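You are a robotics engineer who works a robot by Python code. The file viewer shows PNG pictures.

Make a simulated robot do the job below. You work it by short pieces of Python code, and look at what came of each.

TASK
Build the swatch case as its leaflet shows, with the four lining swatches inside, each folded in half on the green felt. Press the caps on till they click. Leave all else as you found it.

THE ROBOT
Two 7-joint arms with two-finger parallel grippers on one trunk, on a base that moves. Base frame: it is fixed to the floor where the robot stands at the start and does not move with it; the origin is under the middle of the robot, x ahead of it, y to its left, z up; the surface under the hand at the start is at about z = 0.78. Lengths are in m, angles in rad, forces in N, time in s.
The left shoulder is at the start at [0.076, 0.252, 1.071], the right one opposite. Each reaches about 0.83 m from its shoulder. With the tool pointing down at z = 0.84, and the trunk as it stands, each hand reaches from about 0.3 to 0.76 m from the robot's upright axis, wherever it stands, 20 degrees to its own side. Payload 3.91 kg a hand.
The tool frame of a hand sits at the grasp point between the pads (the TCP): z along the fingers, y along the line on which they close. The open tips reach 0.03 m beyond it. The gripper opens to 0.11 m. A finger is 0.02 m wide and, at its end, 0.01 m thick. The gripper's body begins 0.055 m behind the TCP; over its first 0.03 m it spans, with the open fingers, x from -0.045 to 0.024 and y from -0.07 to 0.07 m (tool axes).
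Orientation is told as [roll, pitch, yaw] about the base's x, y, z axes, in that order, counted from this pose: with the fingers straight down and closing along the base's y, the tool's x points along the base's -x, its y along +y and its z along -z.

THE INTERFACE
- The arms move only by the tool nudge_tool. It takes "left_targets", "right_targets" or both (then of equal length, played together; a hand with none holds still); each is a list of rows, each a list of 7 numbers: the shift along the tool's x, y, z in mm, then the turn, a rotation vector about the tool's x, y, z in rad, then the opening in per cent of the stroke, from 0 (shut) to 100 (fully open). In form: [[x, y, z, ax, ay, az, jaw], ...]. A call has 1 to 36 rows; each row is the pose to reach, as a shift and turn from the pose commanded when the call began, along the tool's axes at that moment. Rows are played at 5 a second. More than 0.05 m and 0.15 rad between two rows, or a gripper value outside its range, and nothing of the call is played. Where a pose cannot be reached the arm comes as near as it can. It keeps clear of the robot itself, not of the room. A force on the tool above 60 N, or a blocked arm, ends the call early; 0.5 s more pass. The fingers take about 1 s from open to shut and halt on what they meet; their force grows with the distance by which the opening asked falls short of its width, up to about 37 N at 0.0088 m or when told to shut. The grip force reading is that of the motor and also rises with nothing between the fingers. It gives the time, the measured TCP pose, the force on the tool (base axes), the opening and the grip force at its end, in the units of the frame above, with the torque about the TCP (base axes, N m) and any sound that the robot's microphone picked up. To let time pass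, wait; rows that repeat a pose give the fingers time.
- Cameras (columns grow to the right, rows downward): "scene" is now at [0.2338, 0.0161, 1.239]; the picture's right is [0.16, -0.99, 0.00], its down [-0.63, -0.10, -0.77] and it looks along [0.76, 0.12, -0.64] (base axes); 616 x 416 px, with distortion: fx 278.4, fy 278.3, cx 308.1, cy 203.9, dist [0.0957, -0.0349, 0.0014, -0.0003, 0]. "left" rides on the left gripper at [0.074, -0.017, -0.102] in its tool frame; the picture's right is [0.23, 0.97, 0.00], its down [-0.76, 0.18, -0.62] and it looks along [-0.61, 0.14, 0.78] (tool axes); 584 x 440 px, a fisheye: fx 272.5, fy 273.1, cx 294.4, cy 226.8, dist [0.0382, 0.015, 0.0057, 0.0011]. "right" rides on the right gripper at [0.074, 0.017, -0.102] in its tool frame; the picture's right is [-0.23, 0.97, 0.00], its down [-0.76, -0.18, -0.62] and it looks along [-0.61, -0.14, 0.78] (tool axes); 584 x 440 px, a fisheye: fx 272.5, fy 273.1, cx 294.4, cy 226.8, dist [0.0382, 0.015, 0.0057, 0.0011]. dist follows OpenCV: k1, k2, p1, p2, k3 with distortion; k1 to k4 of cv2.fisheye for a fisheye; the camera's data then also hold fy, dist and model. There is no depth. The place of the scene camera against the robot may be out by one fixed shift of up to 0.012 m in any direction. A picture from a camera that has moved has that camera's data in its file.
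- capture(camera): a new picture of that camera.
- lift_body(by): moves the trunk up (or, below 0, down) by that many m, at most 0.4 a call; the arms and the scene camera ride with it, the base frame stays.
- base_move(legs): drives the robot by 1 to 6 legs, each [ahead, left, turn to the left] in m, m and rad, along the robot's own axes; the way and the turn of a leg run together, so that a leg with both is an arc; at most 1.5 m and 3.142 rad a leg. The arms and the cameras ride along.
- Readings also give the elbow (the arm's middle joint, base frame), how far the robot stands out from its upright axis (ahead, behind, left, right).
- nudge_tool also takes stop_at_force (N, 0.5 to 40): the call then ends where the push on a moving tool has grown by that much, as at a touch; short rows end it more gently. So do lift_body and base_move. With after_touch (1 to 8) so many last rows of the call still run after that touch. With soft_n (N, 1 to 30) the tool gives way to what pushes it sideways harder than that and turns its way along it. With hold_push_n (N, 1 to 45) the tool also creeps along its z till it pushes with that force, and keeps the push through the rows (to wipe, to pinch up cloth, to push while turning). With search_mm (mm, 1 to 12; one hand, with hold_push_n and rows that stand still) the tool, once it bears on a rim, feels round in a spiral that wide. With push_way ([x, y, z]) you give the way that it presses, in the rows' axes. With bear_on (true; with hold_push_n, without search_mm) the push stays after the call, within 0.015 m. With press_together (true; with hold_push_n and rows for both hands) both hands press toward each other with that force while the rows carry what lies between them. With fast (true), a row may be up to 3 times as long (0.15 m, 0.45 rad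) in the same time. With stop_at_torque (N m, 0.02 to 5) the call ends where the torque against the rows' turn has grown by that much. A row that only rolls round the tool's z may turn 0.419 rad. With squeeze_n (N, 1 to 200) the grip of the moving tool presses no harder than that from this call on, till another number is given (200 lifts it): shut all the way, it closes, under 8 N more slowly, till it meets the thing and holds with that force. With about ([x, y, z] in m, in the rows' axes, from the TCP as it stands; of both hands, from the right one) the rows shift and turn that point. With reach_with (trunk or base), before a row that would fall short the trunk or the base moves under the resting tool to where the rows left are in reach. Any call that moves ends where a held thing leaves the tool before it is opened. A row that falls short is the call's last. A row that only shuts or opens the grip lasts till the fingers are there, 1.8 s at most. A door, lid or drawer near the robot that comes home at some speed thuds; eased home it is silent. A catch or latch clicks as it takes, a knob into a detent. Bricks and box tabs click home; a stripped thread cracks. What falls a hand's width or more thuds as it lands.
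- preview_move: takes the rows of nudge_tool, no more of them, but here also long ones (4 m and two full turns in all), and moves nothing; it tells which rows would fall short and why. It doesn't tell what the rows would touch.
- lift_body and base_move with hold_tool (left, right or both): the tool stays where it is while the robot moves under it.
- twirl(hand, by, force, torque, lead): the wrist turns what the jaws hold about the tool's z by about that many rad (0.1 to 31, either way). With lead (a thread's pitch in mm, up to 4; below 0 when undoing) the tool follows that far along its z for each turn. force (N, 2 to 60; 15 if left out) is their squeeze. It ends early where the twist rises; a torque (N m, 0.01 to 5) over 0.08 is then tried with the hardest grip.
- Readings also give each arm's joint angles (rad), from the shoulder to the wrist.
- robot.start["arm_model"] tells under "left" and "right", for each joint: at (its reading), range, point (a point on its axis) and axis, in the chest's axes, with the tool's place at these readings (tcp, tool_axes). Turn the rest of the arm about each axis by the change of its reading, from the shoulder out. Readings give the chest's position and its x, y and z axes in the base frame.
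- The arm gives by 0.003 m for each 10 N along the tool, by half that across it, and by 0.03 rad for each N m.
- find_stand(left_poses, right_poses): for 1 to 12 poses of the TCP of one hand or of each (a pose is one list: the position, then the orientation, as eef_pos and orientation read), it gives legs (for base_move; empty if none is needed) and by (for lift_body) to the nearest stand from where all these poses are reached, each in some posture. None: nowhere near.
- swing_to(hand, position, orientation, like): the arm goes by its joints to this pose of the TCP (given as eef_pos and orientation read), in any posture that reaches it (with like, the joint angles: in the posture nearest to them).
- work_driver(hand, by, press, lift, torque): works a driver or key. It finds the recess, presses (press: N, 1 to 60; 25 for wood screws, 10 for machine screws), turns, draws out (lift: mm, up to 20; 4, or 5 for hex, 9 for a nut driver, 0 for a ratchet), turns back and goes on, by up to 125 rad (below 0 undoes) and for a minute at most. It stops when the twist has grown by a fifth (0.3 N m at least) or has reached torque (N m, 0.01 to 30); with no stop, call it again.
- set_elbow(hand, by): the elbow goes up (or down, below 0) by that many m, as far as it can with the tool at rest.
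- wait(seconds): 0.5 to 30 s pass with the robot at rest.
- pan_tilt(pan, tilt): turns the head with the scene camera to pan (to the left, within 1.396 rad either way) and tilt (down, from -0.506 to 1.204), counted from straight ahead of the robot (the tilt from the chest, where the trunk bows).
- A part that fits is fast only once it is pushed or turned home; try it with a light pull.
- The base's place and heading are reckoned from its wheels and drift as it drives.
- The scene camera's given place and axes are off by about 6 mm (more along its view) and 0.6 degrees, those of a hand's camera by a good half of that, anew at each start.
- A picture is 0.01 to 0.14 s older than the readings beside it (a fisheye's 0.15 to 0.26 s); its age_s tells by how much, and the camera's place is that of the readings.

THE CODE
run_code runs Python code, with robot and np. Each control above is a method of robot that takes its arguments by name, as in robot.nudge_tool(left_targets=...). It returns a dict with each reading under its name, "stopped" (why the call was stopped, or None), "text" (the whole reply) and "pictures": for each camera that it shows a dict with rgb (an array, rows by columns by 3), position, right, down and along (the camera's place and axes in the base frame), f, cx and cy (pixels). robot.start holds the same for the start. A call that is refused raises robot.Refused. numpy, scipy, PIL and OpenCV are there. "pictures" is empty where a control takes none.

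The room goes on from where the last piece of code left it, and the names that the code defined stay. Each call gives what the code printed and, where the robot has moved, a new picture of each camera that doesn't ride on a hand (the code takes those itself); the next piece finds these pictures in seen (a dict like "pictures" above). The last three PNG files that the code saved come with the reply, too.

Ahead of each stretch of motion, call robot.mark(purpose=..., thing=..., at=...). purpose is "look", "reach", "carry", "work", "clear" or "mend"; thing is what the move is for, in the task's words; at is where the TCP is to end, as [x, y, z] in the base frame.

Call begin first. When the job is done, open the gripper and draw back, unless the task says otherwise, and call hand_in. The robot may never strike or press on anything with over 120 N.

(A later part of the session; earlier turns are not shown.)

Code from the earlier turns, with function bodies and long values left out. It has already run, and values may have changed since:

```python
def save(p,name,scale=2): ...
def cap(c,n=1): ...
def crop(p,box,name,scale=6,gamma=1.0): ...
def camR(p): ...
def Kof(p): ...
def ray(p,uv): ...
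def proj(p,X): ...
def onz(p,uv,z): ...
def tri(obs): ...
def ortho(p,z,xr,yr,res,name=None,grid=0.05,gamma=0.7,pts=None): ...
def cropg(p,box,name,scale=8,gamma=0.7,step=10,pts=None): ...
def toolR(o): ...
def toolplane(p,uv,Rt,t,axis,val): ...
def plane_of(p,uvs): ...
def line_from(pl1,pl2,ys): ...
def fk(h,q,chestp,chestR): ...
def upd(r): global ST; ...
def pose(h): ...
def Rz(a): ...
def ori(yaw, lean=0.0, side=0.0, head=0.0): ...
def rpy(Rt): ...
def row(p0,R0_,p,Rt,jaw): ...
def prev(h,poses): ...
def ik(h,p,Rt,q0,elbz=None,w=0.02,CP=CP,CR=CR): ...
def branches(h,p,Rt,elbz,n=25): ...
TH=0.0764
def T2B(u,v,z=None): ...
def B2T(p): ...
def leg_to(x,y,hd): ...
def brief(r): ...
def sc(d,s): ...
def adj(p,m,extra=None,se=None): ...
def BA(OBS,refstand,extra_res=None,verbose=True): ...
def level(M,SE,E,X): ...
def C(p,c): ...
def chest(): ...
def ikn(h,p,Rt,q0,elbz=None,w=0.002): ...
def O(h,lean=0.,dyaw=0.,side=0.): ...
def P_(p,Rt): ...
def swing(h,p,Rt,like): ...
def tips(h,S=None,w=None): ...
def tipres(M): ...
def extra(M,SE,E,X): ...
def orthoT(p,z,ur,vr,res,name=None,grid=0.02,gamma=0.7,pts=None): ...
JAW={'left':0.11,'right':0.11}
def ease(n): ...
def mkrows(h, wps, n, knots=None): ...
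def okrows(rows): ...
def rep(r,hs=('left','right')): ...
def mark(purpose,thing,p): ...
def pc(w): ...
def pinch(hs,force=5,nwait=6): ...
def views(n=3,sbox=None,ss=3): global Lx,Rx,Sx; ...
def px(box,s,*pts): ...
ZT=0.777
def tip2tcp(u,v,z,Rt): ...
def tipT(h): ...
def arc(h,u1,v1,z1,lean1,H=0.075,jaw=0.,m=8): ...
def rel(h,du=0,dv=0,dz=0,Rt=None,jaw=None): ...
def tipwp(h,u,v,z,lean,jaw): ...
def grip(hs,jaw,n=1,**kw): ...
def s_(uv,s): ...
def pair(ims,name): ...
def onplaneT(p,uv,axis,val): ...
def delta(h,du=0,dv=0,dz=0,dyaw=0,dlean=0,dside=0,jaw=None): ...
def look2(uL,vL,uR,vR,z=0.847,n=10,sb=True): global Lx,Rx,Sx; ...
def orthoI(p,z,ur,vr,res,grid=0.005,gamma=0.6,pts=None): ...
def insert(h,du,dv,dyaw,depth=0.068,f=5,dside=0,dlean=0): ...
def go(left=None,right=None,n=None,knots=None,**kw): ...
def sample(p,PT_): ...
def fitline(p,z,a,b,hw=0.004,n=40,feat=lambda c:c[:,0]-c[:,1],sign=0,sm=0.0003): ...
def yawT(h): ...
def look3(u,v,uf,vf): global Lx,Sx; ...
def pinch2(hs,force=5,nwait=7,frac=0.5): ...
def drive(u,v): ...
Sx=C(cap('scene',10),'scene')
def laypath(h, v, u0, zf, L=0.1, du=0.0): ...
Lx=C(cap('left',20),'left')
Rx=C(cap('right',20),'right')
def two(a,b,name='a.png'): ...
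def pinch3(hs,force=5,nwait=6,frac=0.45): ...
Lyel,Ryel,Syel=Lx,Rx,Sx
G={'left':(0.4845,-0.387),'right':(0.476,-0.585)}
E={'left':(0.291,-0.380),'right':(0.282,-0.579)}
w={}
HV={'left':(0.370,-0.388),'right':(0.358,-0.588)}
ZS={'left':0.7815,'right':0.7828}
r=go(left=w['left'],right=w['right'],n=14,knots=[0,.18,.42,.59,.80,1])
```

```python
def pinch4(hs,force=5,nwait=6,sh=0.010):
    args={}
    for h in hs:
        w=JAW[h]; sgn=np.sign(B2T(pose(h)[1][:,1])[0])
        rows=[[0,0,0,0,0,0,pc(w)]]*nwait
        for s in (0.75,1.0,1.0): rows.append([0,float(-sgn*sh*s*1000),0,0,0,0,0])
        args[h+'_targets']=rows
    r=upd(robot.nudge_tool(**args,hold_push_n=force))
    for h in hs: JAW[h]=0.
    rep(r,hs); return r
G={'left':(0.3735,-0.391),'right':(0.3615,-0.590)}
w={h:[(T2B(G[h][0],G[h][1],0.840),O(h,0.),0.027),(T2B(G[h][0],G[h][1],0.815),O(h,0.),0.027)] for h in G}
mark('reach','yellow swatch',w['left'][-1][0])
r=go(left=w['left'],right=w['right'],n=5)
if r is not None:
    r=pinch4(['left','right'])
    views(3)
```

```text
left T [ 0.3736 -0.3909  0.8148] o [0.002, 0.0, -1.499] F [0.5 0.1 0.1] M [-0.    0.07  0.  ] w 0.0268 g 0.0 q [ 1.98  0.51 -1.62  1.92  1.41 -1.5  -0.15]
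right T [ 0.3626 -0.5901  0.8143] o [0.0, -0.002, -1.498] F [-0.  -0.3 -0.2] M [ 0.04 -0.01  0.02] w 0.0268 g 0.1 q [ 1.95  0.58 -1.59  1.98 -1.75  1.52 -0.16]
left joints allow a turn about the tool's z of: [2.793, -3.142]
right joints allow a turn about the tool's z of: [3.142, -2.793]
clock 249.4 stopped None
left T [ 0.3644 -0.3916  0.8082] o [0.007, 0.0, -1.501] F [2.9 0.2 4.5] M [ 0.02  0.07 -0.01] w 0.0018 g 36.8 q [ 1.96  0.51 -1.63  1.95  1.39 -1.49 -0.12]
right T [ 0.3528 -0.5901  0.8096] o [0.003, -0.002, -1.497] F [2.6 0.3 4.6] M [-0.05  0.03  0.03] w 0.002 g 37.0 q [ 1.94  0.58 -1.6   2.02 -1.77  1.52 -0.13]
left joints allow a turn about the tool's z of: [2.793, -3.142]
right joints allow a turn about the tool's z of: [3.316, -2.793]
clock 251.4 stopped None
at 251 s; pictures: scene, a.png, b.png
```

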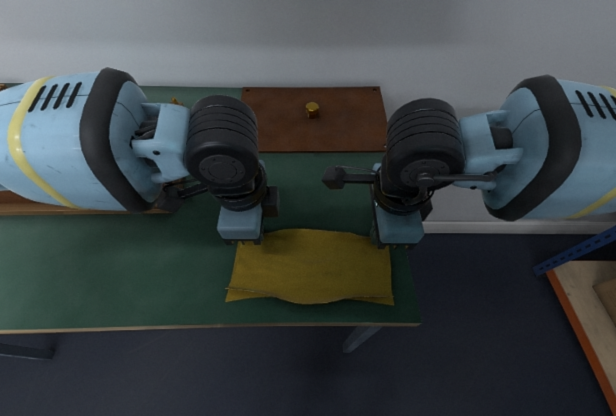

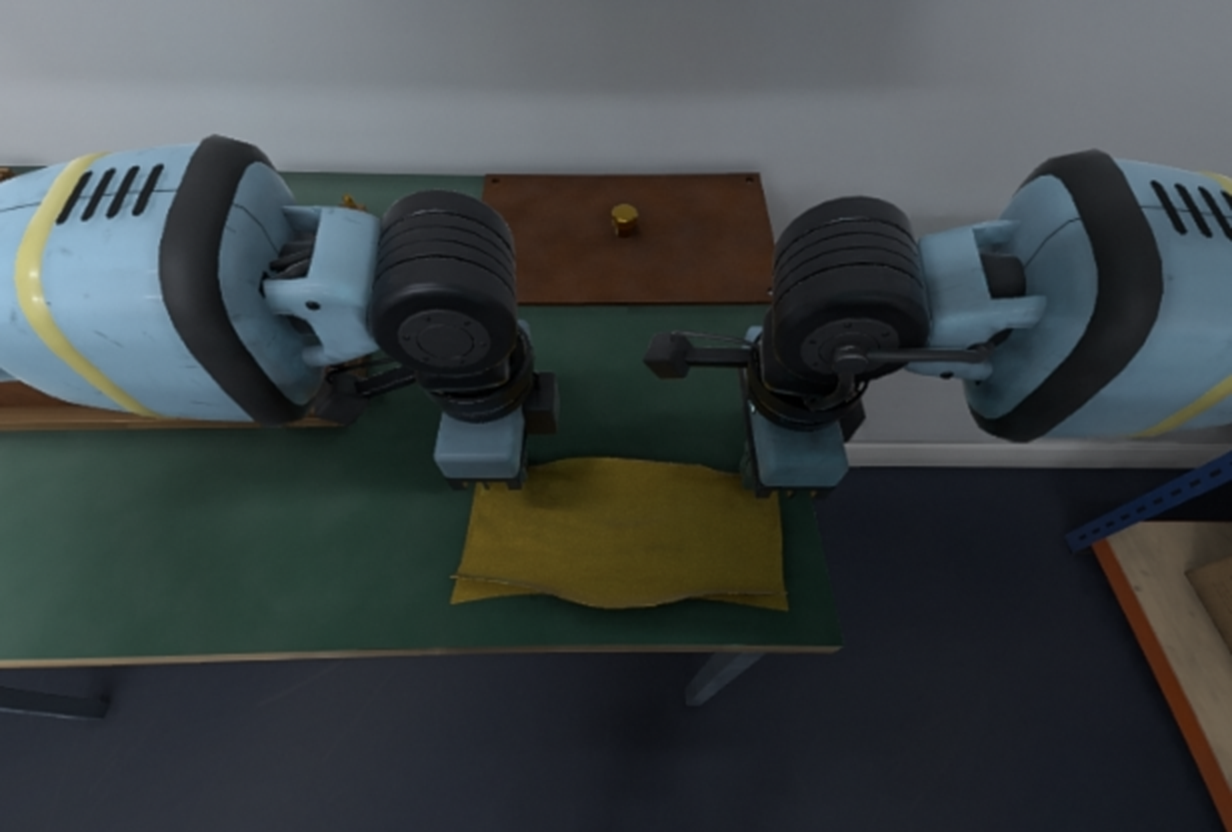

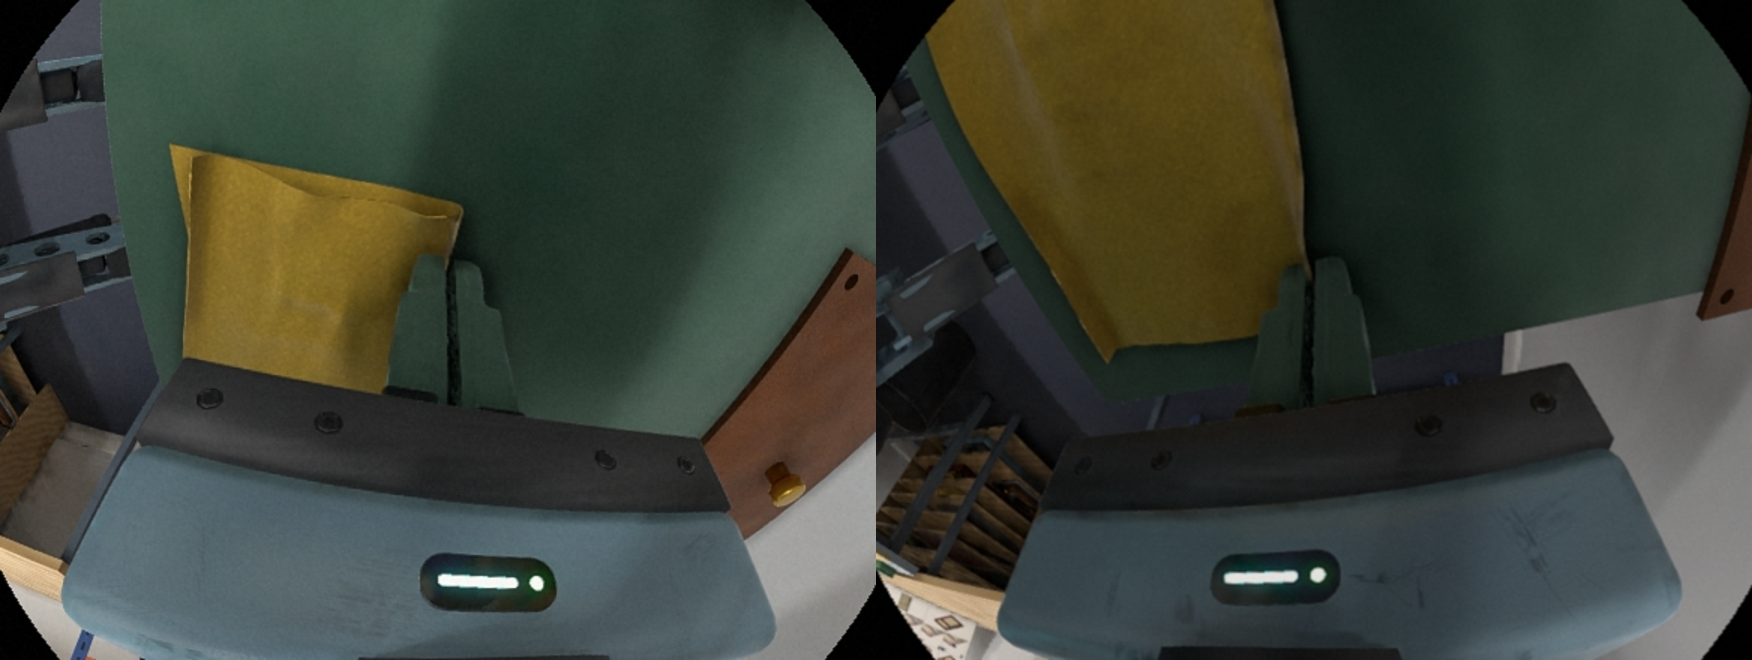

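```python
w={}
VR={'left':-0.391,'right':-0.590}
for h in G:
    t=tipT(h)
    w[h]=[tipwp(h,t[0]-0.004,VR[h],0.815,0.01,0.)]
mark('carry','yellow swatch',T2B(0.452,0.0185,1.03))
r=go(left=w['left'],right=w['right'],n=4)
views(1)
```

```text
left T [ 0.3594 -0.3906  0.8432] o [0.002, 0.0, -1.492] F [ 0.5 -0.3 -0.1] M [0.02 0.08 0.  ] w 0.0018 g 36.8 q [ 2.01  0.52 -1.58  1.99  1.46 -1.55 -0.1 ]
right T [ 0.3481 -0.5902  0.8427] o [0.007, 0.0, -1.494] F [ 0.3 -0.  -0.2] M [0.04 0.05 0.01] w 0.002 g 37.3 q [ 1.98  0.59 -1.55  2.06 -1.7   1.57 -0.11]
left joints allow a turn about the tool's z of: [2.793, -3.142]
right joints allow a turn about the tool's z of: [3.142, -2.793]
clock 252.6 stopped None
at 253 s; pictures: scene, a.png, b.png
```

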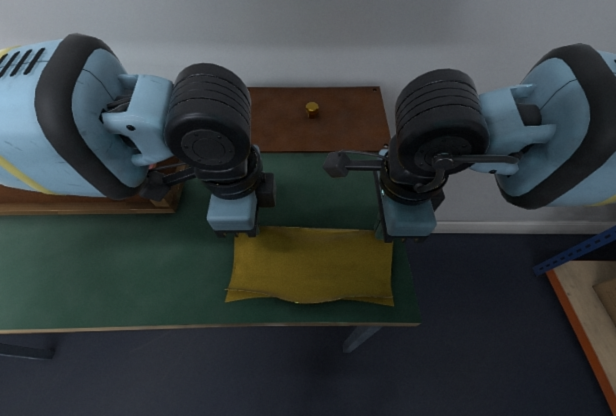

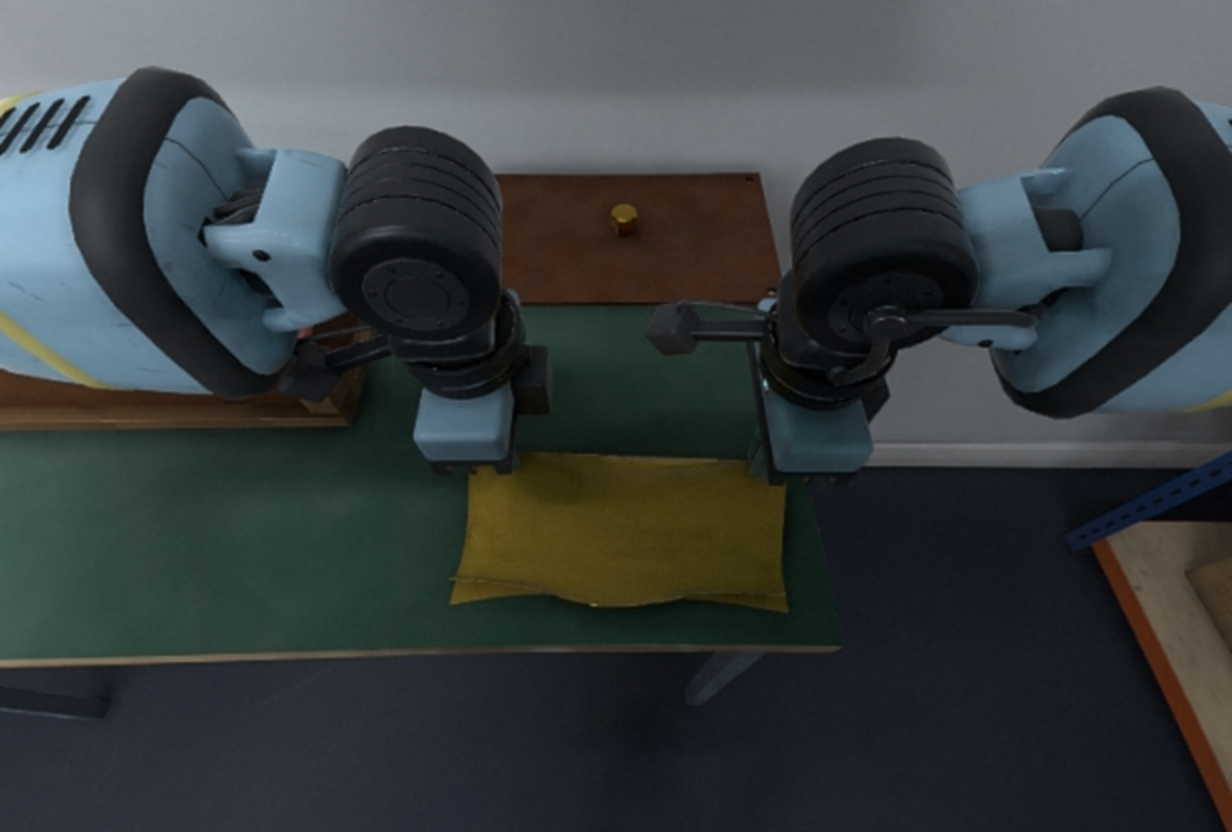

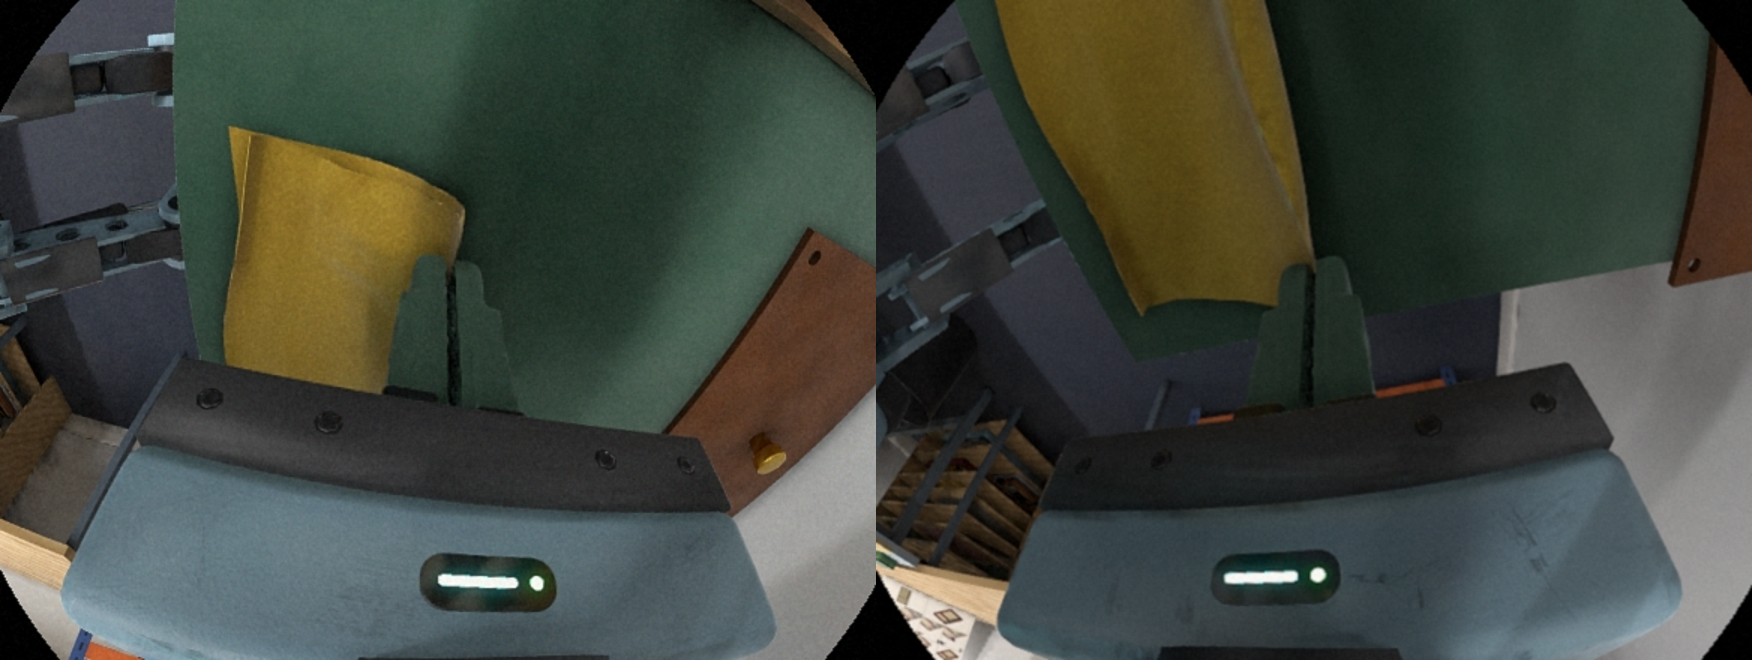

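```python
w={}
for h in G:
    w[h]=[tipwp(h,0.345,VR[h],0.885,0.06,0.),tipwp(h,0.365,VR[h],0.96,0.15,0.),tipwp(h,0.398,VR[h],1.0,0.18,0.)]
r=go(left=w['left'],right=w['right'],n=11)
if r is not None:
    r=drive(-0.02,-0.075)
    upd(robot.wait(seconds=0.5))
    views(3)
    print(tipT('left'),tipT('right'))
    two(cropg(Lx,(220,30,340,200),None,5),cropg(Sx,(180,90,430,250),None,4),'c.png')
```

```text
left T [ 0.392  -0.3911  1.0295] o [0.182, -0.002, -1.494] F [ 0.3 -0.  -0.3] M [-0.    0.07 -0.01] w 0.0018 g 36.3 q [ 2.33  0.49 -1.39  1.9   1.66 -1.75 -0.14]
right T [ 0.3924 -0.5905  1.0292] o [0.182, 0.0, -1.494] F [0.1 0.1 0. ] M [0.01 0.04 0.02] w 0.002 g 37.2 q [ 2.33  0.55 -1.38  1.93 -1.48  1.75 -0.19]
left joints allow a turn about the tool's z of: [2.793, -3.142]
right joints allow a turn about the tool's z of: [3.142, -2.793]
clock 255.4 stopped None
left T [0.4558 0.0087 1.0293] o [0.181, -0.002, -1.489] F [ 0.4 -0.2 -0.2] M [-0.01  0.08 -0.01] w 0.0018 g 36.8 q [ 2.33  0.49 -1.39  1.9   1.66 -1.75 -0.14]
right T [ 0.4565 -0.1909  1.0293] o [0.182, 0.002, -1.49] F [0.7 0.5 0. ] M [-0.01  0.13  0.01] w 0.002 g 36.3 q [ 2.33  0.55 -1.38  1.93 -1.48  1.75 -0.19]
clock 260.0 stopped None
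base [-0.0162 -0.0808] 0.075
[0.4614 0.0088 0.9997] [ 0.4621 -0.1907  0.9997]
at 261 s; pictures: scene, a.png, b.png, c.png
```

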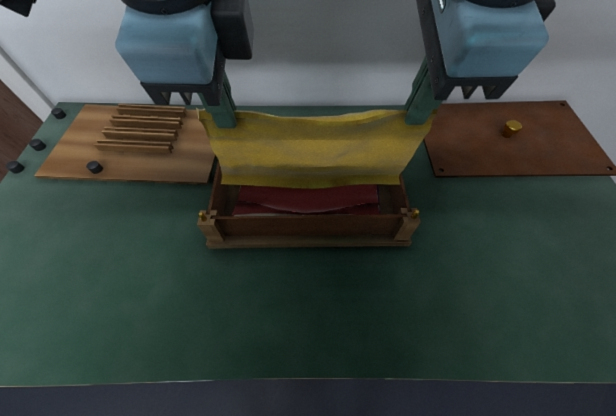

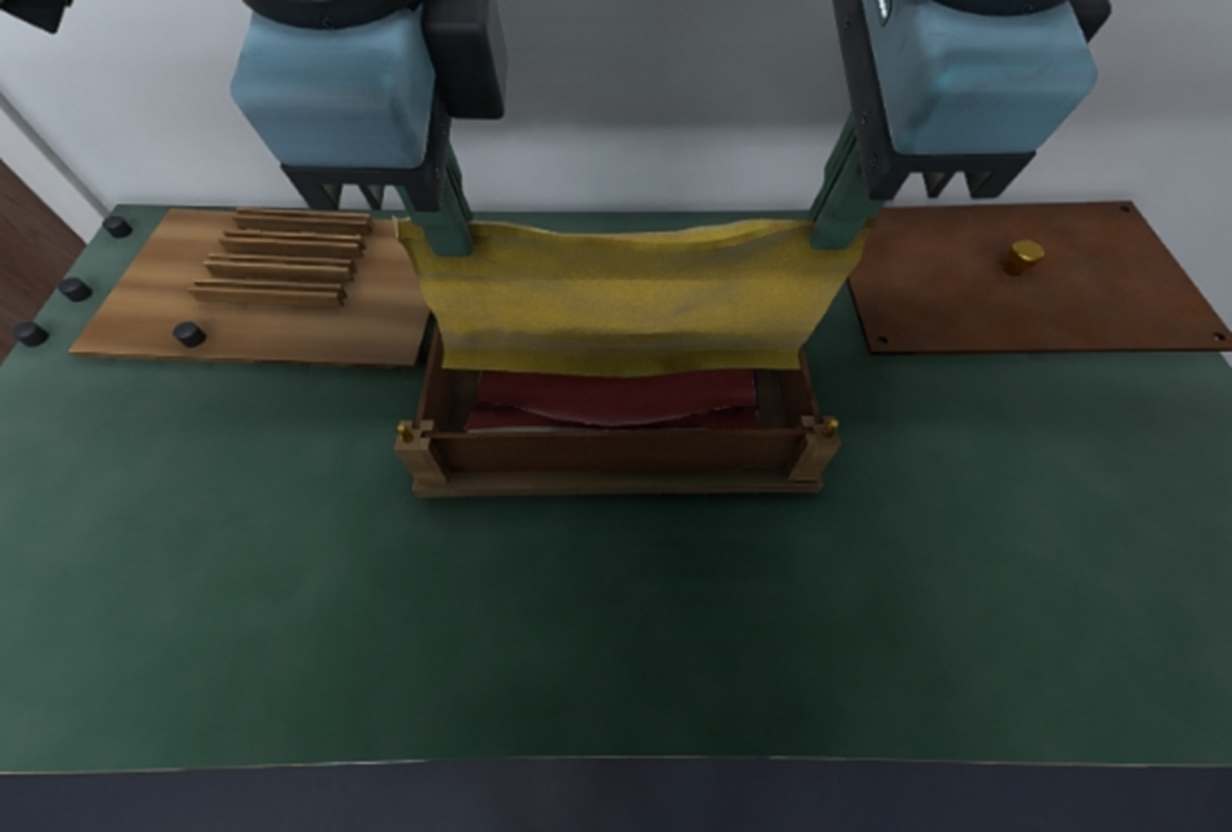

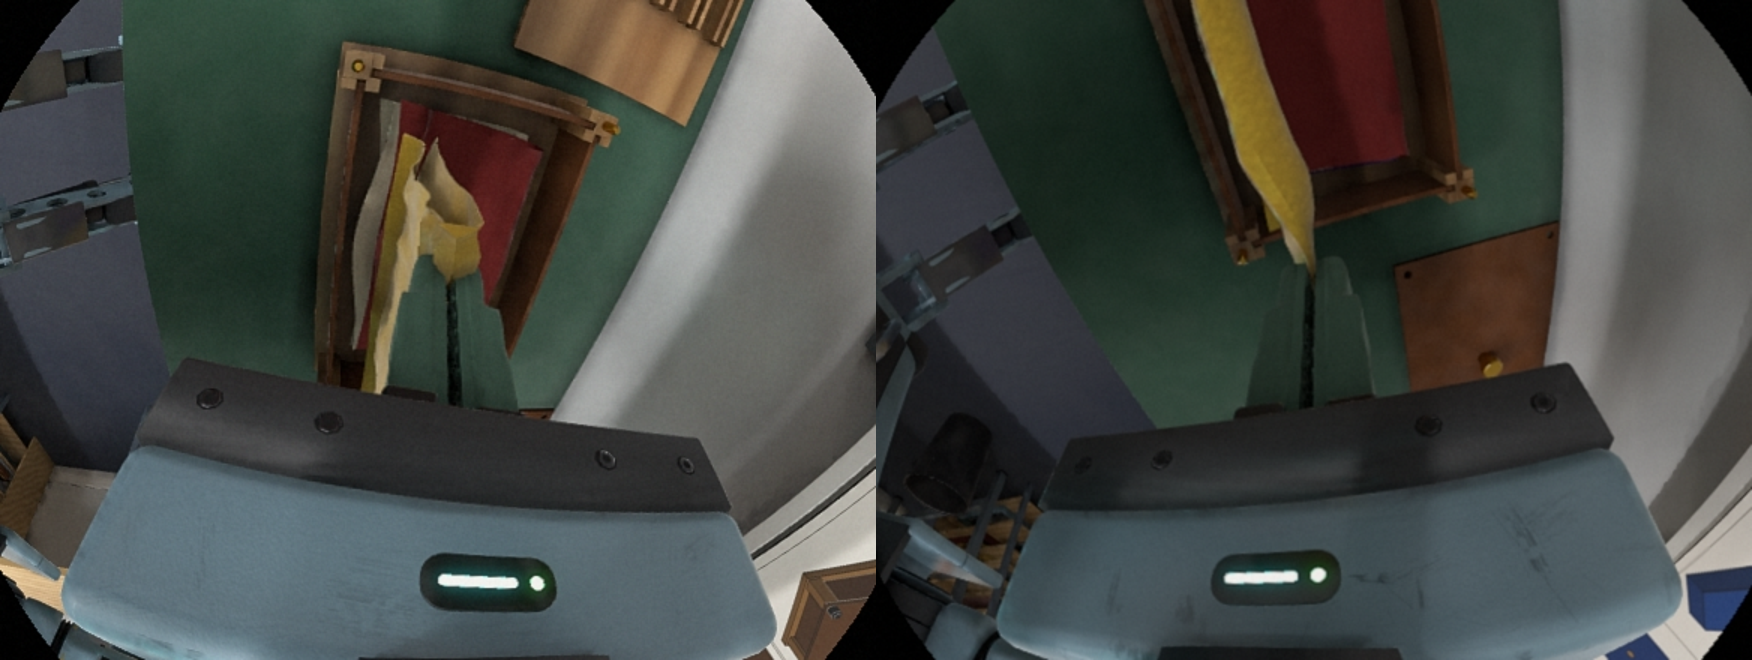

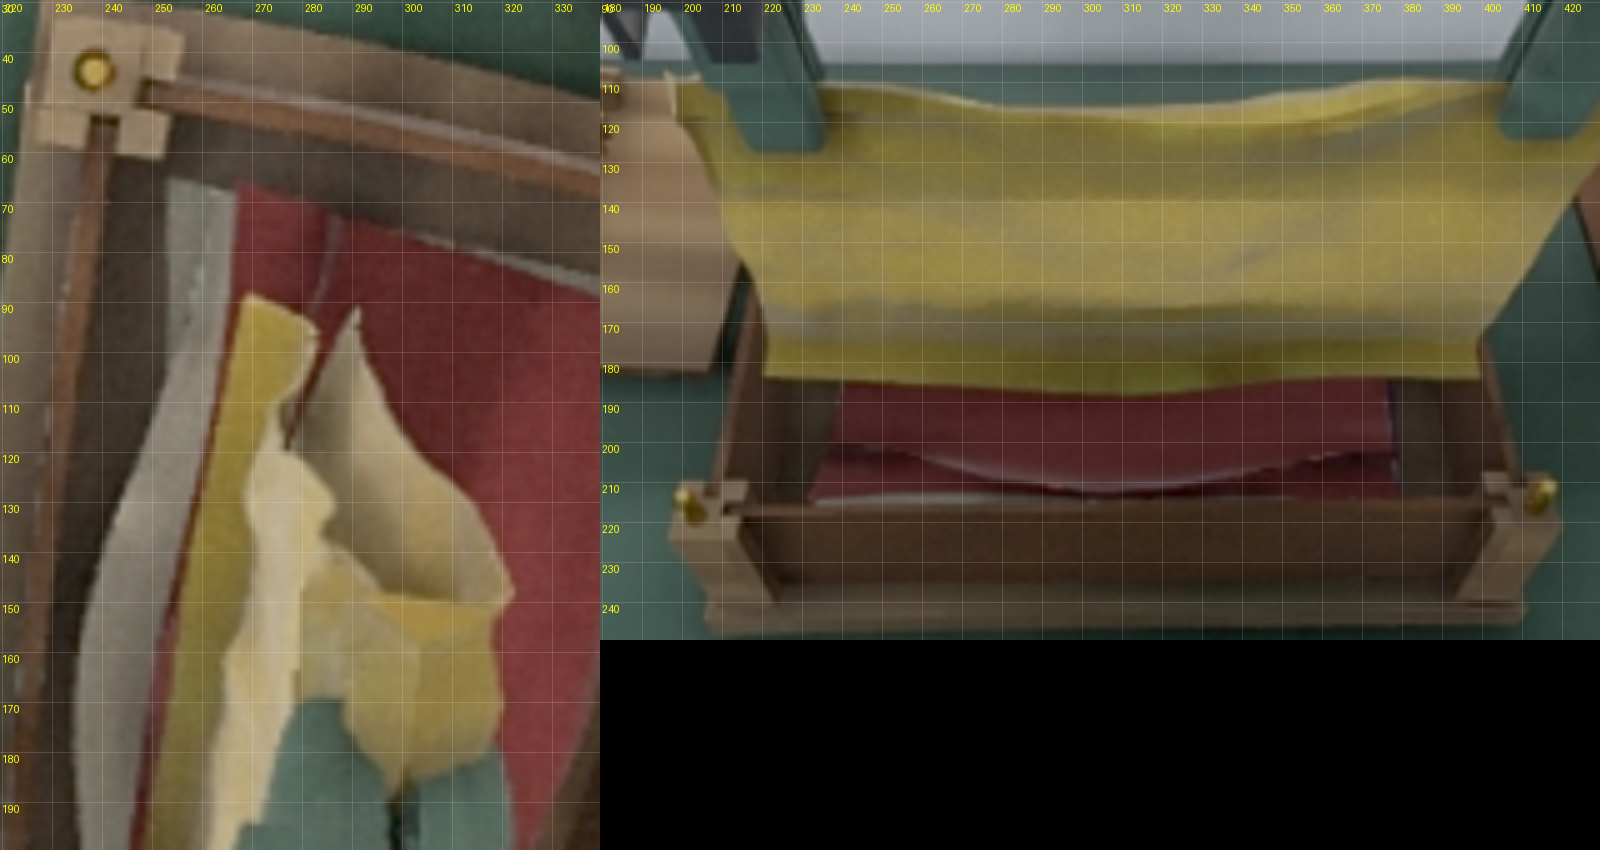

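```python
X,e=tri([(Sx,(220.5,183.5)),(Lx,(268.5,88.5))]); print('near layer corner',B2T(X),e)
X,e=tri([(Sx,(200.5,213.5)),(Lx,(238.3,44))]); print('NL pin',B2T(X),e)
X,e=tri([(Sx,(416.5,211))  ,(Rx,s_((1242-876,260),1.5))]); print('NR pin',B2T(X),e)
for z in (0.88,0.89,0.90): print(z,B2T(onz(Lx,[(291,91)],z)))
print(onplaneT(Sx,[(220.5,183.5),(310,188),(399,184)],0,0.447))
```

```text
near layer corner [0.4501 0.0409 0.8946] [array([ 0.7, -0.6]), array([-0.8, -1.3])]
NL pin [0.4199 0.0714 0.8643] [array([ 0.7, -0.5]), array([-0.6, -1. ])]
NR pin [ 0.4205 -0.2302  0.8683] [array([ 0.2, -0. ]), array([-0.1, -0.3])]
0.88 [[0.4734 0.0386 0.88  ]]
0.89 [[0.4712 0.0404 0.89  ]]
0.9 [[0.469  0.0423 0.9   ]]
[[ 0.447   0.0407  0.8973]
 [ 0.447  -0.0813  0.8869]
 [ 0.447  -0.203   0.8959]]
at 261 s; pictures: none, as the robot has not moved
```

```python
V1={'left':0.0148,'right':-0.1847}
zf=0.808
pts=[(0.458,0.975,0.16),(0.453,0.946,0.11),(0.444,0.922,0.05),(0.461,0.900,-0.02),(0.492,zf+0.062,-0.14),(0.524,zf+0.032,-0.26),(0.556,zf+0.013,-0.33)]
w={h:[tipwp(h,u,V1[h]+(-0.002 if i==0 else 0),z,l,0.) for i,(u,z,l) in enumerate(pts)] for h in V1}
mark('carry','yellow swatch',w['left'][-1][0])
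r=go(left=w['left'],right=w['right'],n=24)
if r is not None:
    views(3)
    print(tipT('left'),tipT('right'))
    two(orthoI(Lx,0.81,(0.42,0.62),(-0.06,0.09),0.00025,0.01),orthoI(Rx,0.81,(0.42,0.62),(-0.24,-0.09),0.00025,0.01),'c.png')
```

```text
left T [0.5655 0.0146 0.8495] o [-0.33, -0.002, -1.497] F [ 0.3 -0.2  0.1] M [-0.01  0.03  0.02] w 0.0018 g 37.0 q [ 2.01  0.21 -1.51  1.    1.7  -1.77 -0.76]
right T [ 0.5656 -0.1851  0.8492] o [-0.327, 0.002, -1.496] F [-0.2 -0.5 -0.4] M [ 0.1  -0.05 -0.03] w 0.002 g 36.8 q [ 2.01  0.23 -1.52  1.02 -1.44  1.77 -0.77]
left joints allow a turn about the tool's z of: [2.094, -3.84]
right joints allow a turn about the tool's z of: [3.84, -2.094]
clock 266.0 stopped None
[0.5557 0.0146 0.8211] [ 0.556  -0.185   0.8208]
at 266 s; pictures: scene, a.png, b.png, c.png
```

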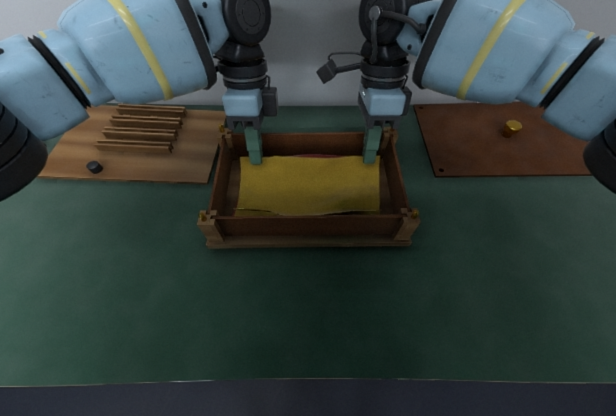

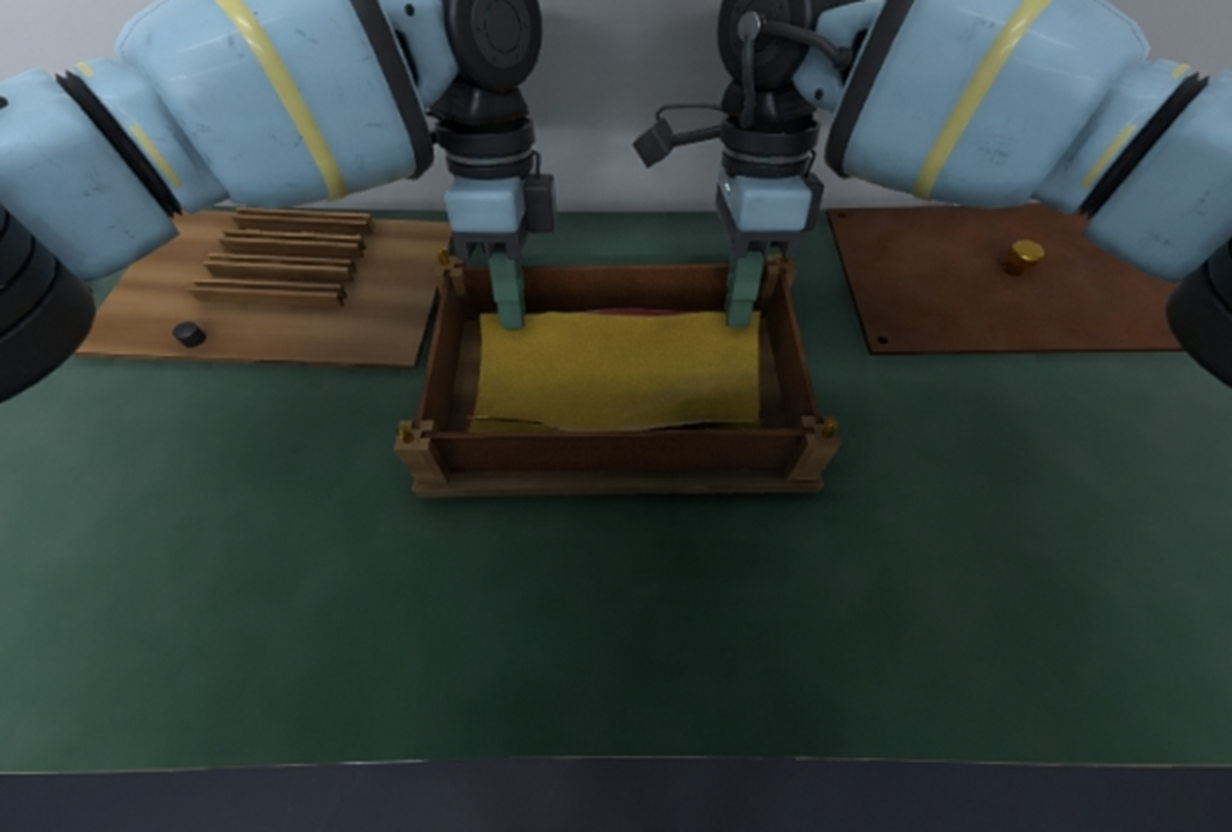

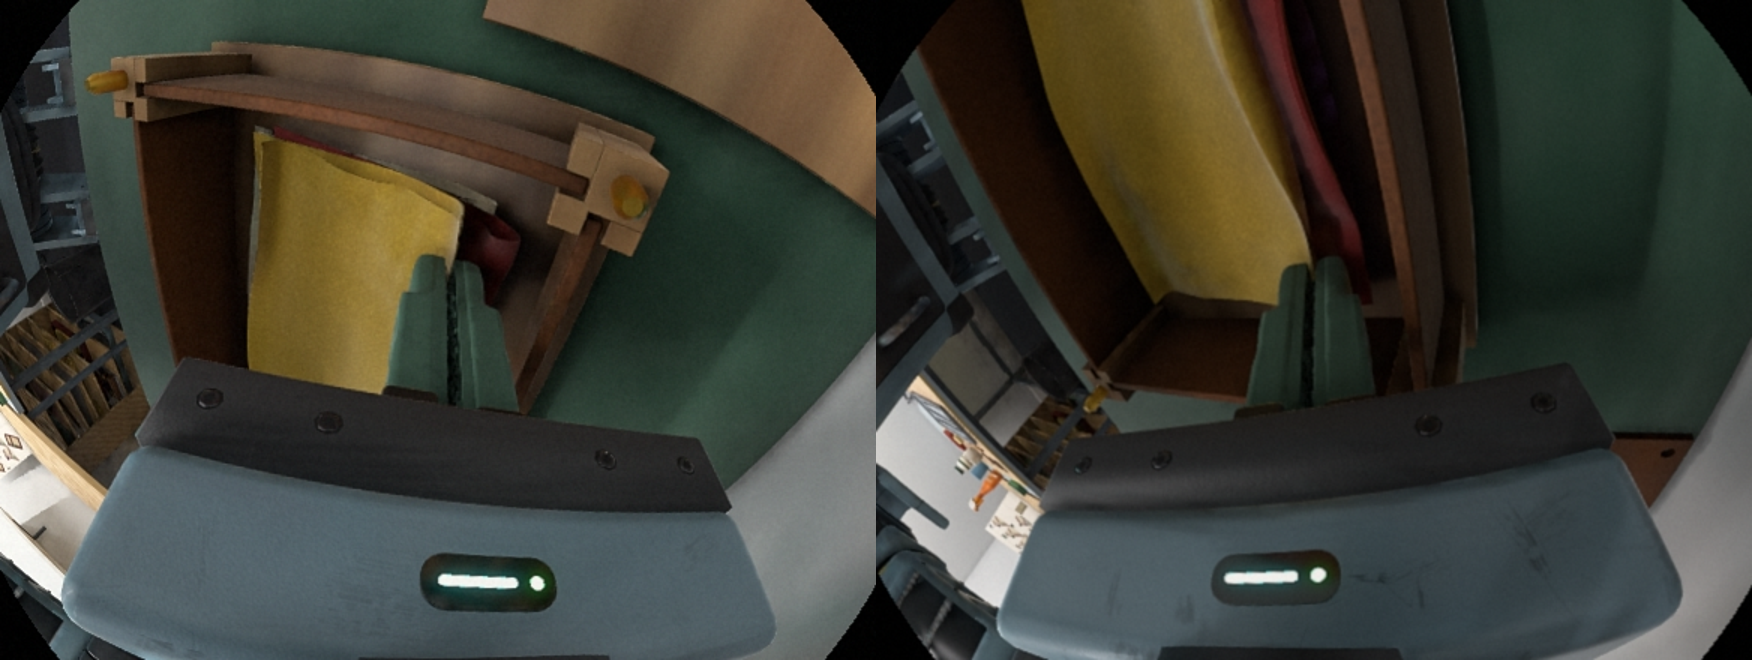

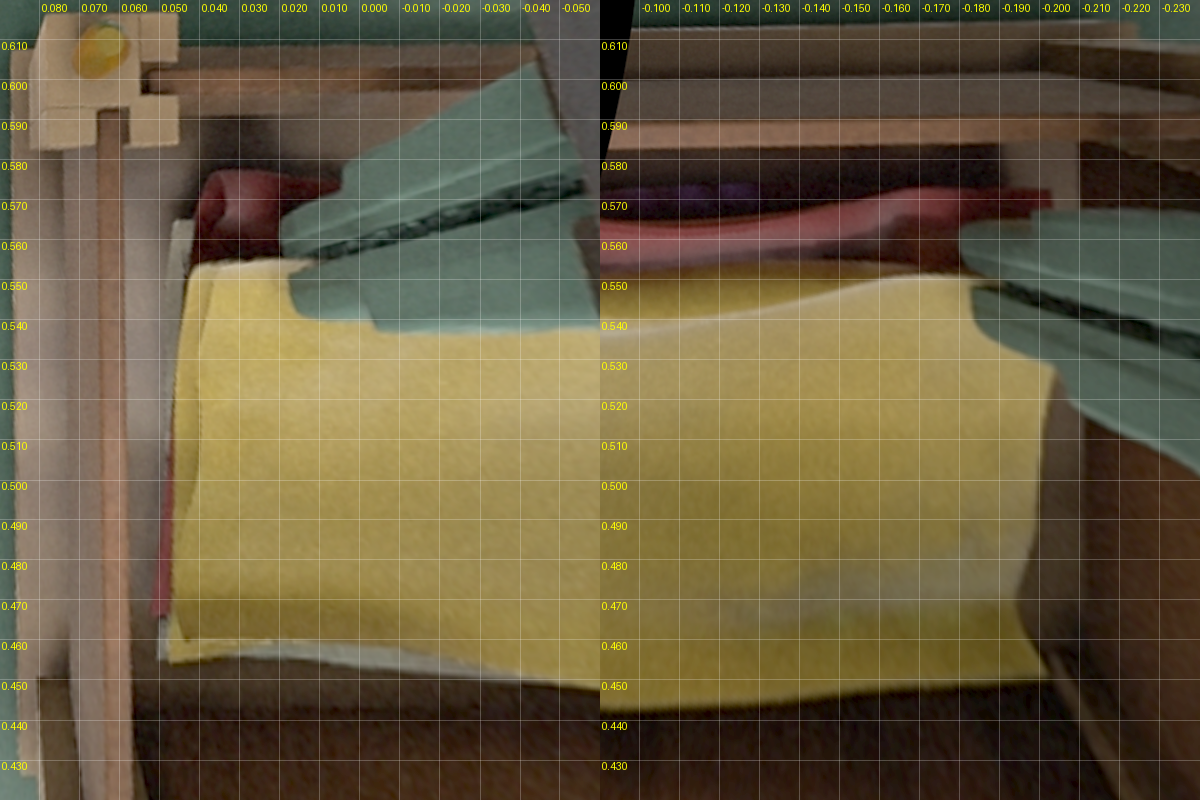

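```python
two(cropg(Lyel,(385,205,445,265),None,10,step=5),cropg(Syel,(295,90,330,125),None,16,step=5))
two(cropg(Sx,(495,110,530,145),None,16,step=5),cropg(Sx,(405,90,616,185),None,4,step=10),'b.png')
```

```text
at 266 s; pictures: a.png, b.png
```

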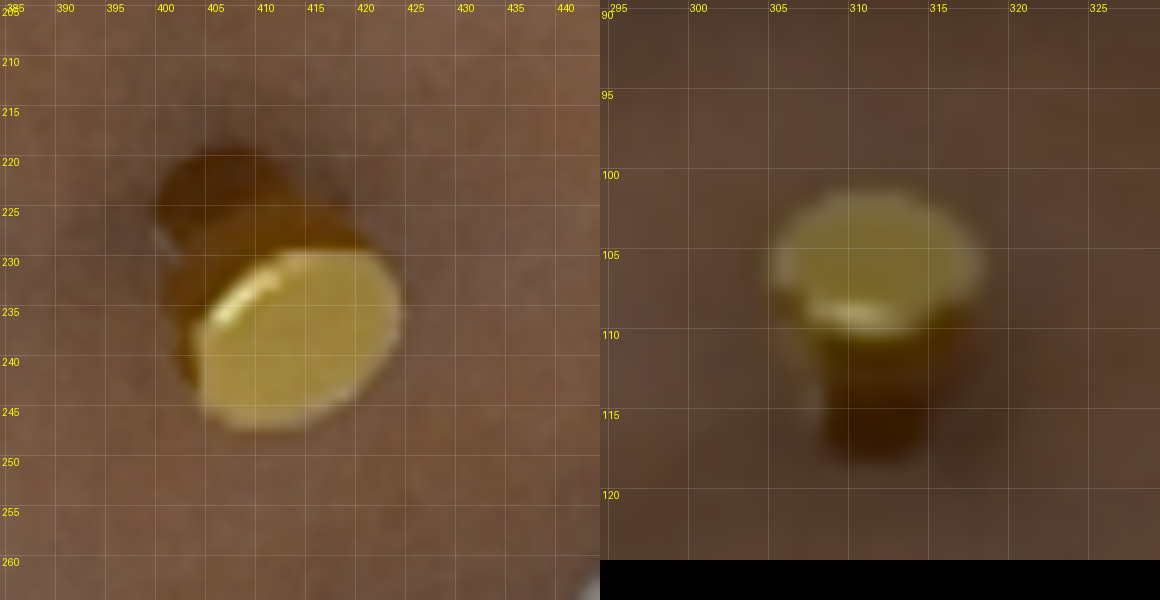

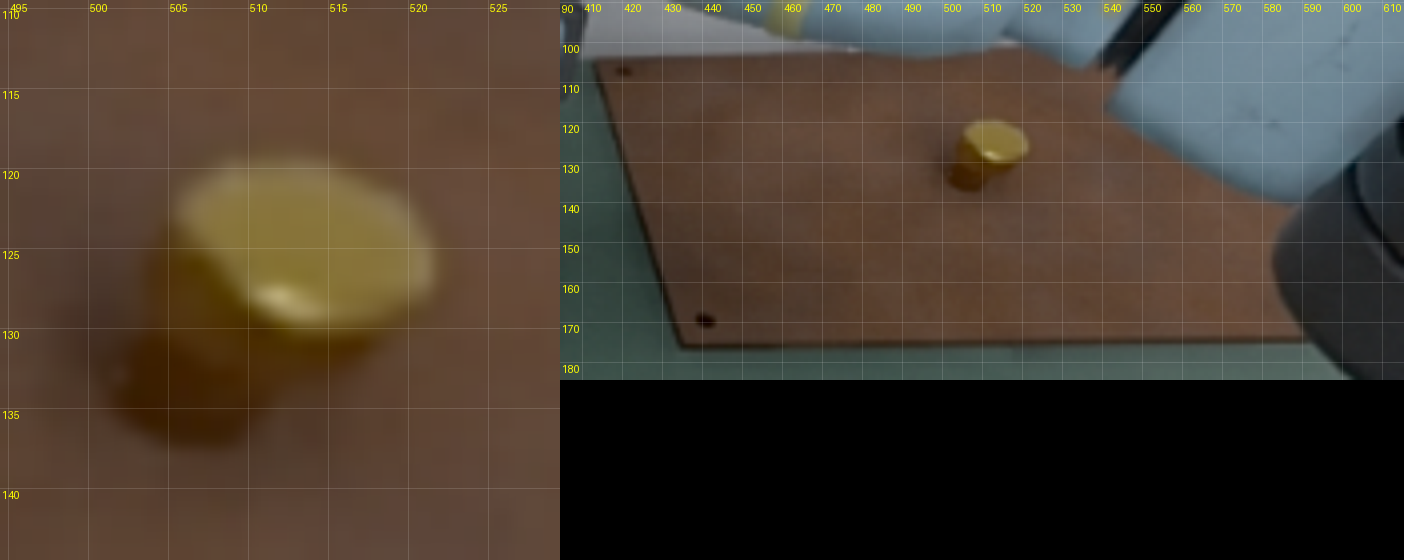

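```python
X,e=tri([(Syel,(311.7,106)),(Lyel,(414.3,238.3))]); K0=B2T(X); print('knob top (yellow stand)',K0,e)
print('now',B2T(onz(Sx,[(513.5,124.8)],K0[2])))
print('dia',B2T(onz(Syel,[(305,106),(318.5,106)],K0[2])), 'stem',B2T(onz(Syel,[(308.3,116),(315,116)],0.781)))
# holes at the yellow stand
for nm,s,hc,uv in (('NL',(478,292),Lyel,(585,119)),('NR',(772,292),Ryel,(1435-876,223)),('FR',(750,180),Ryel,(1652-876,186))):
    X,e=tri([(Syel,s_(s,2)),(hc,s_(uv,1.5))]); print(nm,B2T(X),e)
print('NL now',B2T(onz(Sx,[(440.7,169.6),(420.5,107)],0.781)))
Rk=ori(0.,0.3,0.,TH)
print(prev('right',[(T2B(0.55,-0.185,0.92),O('right',0.05)),(T2B(0.58,-0.35,0.92),ori(-0.7,0.2,0,TH)),(T2B(0.635,-0.487,0.87),Rk),(T2B(0.645,-0.487,0.82),Rk),(T2B(0.645,-0.487,0.835),Rk),(T2B(0.52,-0.45,0.90),Rk),(T2B(0.505,-0.08,0.91),Rk)])['text'])
print(prev('left',[(T2B(0.55,0.015,0.92),O('left',0.05)),(T2B(0.51,0.05,0.94),ori(-0.7,0.15,0,TH)),(T2B(0.4825,0.089,0.947),ori(0,0.22,0,TH))])['text'])
```

```text
knob top (yellow stand) [ 0.6592 -0.487   0.805 ] [array([ 0. , -0.1]), array([-0.1, -0.2])]
now [[ 0.6583 -0.4866  0.805 ]]
dia [[ 0.6589 -0.4724  0.805 ]
 [ 0.6588 -0.5016  0.805 ]] stem [[ 0.6558 -0.4796  0.781 ]
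 [ 0.6558 -0.4945  0.781 ]]
NL [ 0.569  -0.3354  0.778 ] [array([ 0.2, -0.1]), array([-0.2, -0.5])]
NR [ 0.566  -0.6383  0.7789] [array([-0.3,  0.1]), array([0.2, 0.7])]
FR [ 0.7465 -0.6378  0.779 ] [array([-0.5,  0.3]), array([0.4, 1.1])]
NL now [[ 0.5657 -0.334   0.781 ]
 [ 0.7469 -0.3334  0.781 ]]
every row is in reach
every row is in reach
at 266 s; pictures: scene
```

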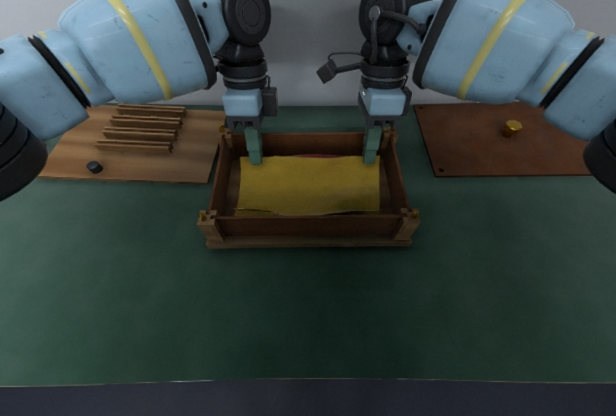

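```python
w={}
for h in V1:
    v=V1[h]
    w[h]=[tipwp(h,0.558,v,0.8185,-0.27,0.012),tipwp(h,0.564,v,0.816,-0.12,0.015),tipwp(h,0.568,v,0.815,0.02,0.015),tipwp(h,0.568,v,0.838,0.05,0.015),tipwp(h,0.546,v,0.895,0.05,0.02)]
mark('clear','yellow swatch',w['left'][-1][0])
r=go(left=w['left'],right=w['right'],n=13,knots=[0,.18,.36,.55,.72,1])
if r is not None:
    views(3)
    print(tipT('left'),tipT('right'))
    two(orthoI(Lx,0.81,(0.40,0.62),(-0.06,0.09),0.00025,0.01),orthoI(Rx,0.81,(0.40,0.62),(-0.25,-0.10),0.00025,0.01),'c.png')
    Lfull,Rfull,Sfull=Lx,Rx,Sx
```

```text
left T [0.5444 0.0149 0.9249] o [0.052, 0.0, -1.494] F [ 0.3  0.2 -0.2] M [ 0.    0.04 -0.01] w 0.0196 g 0.1 q [ 2.15  0.42 -1.5   1.54  1.55 -1.63 -0.45]
right T [ 0.5446 -0.1843  0.9252] o [0.051, -0.005, -1.496] F [ 0.2  0.3 -0.2] M [-0.04  0.02  0.01] w 0.0205 g 0.1 q [ 2.16  0.43 -1.51  1.54 -1.58  1.63 -0.46]
left joints allow a turn about the tool's z of: [2.443, -3.316]
right joints allow a turn about the tool's z of: [3.491, -2.443]
clock 269.2 stopped None
[0.546  0.0149 0.8949] [ 0.5462 -0.1845  0.8952]
at 269 s; pictures: scene, a.png, b.png, c.png
```

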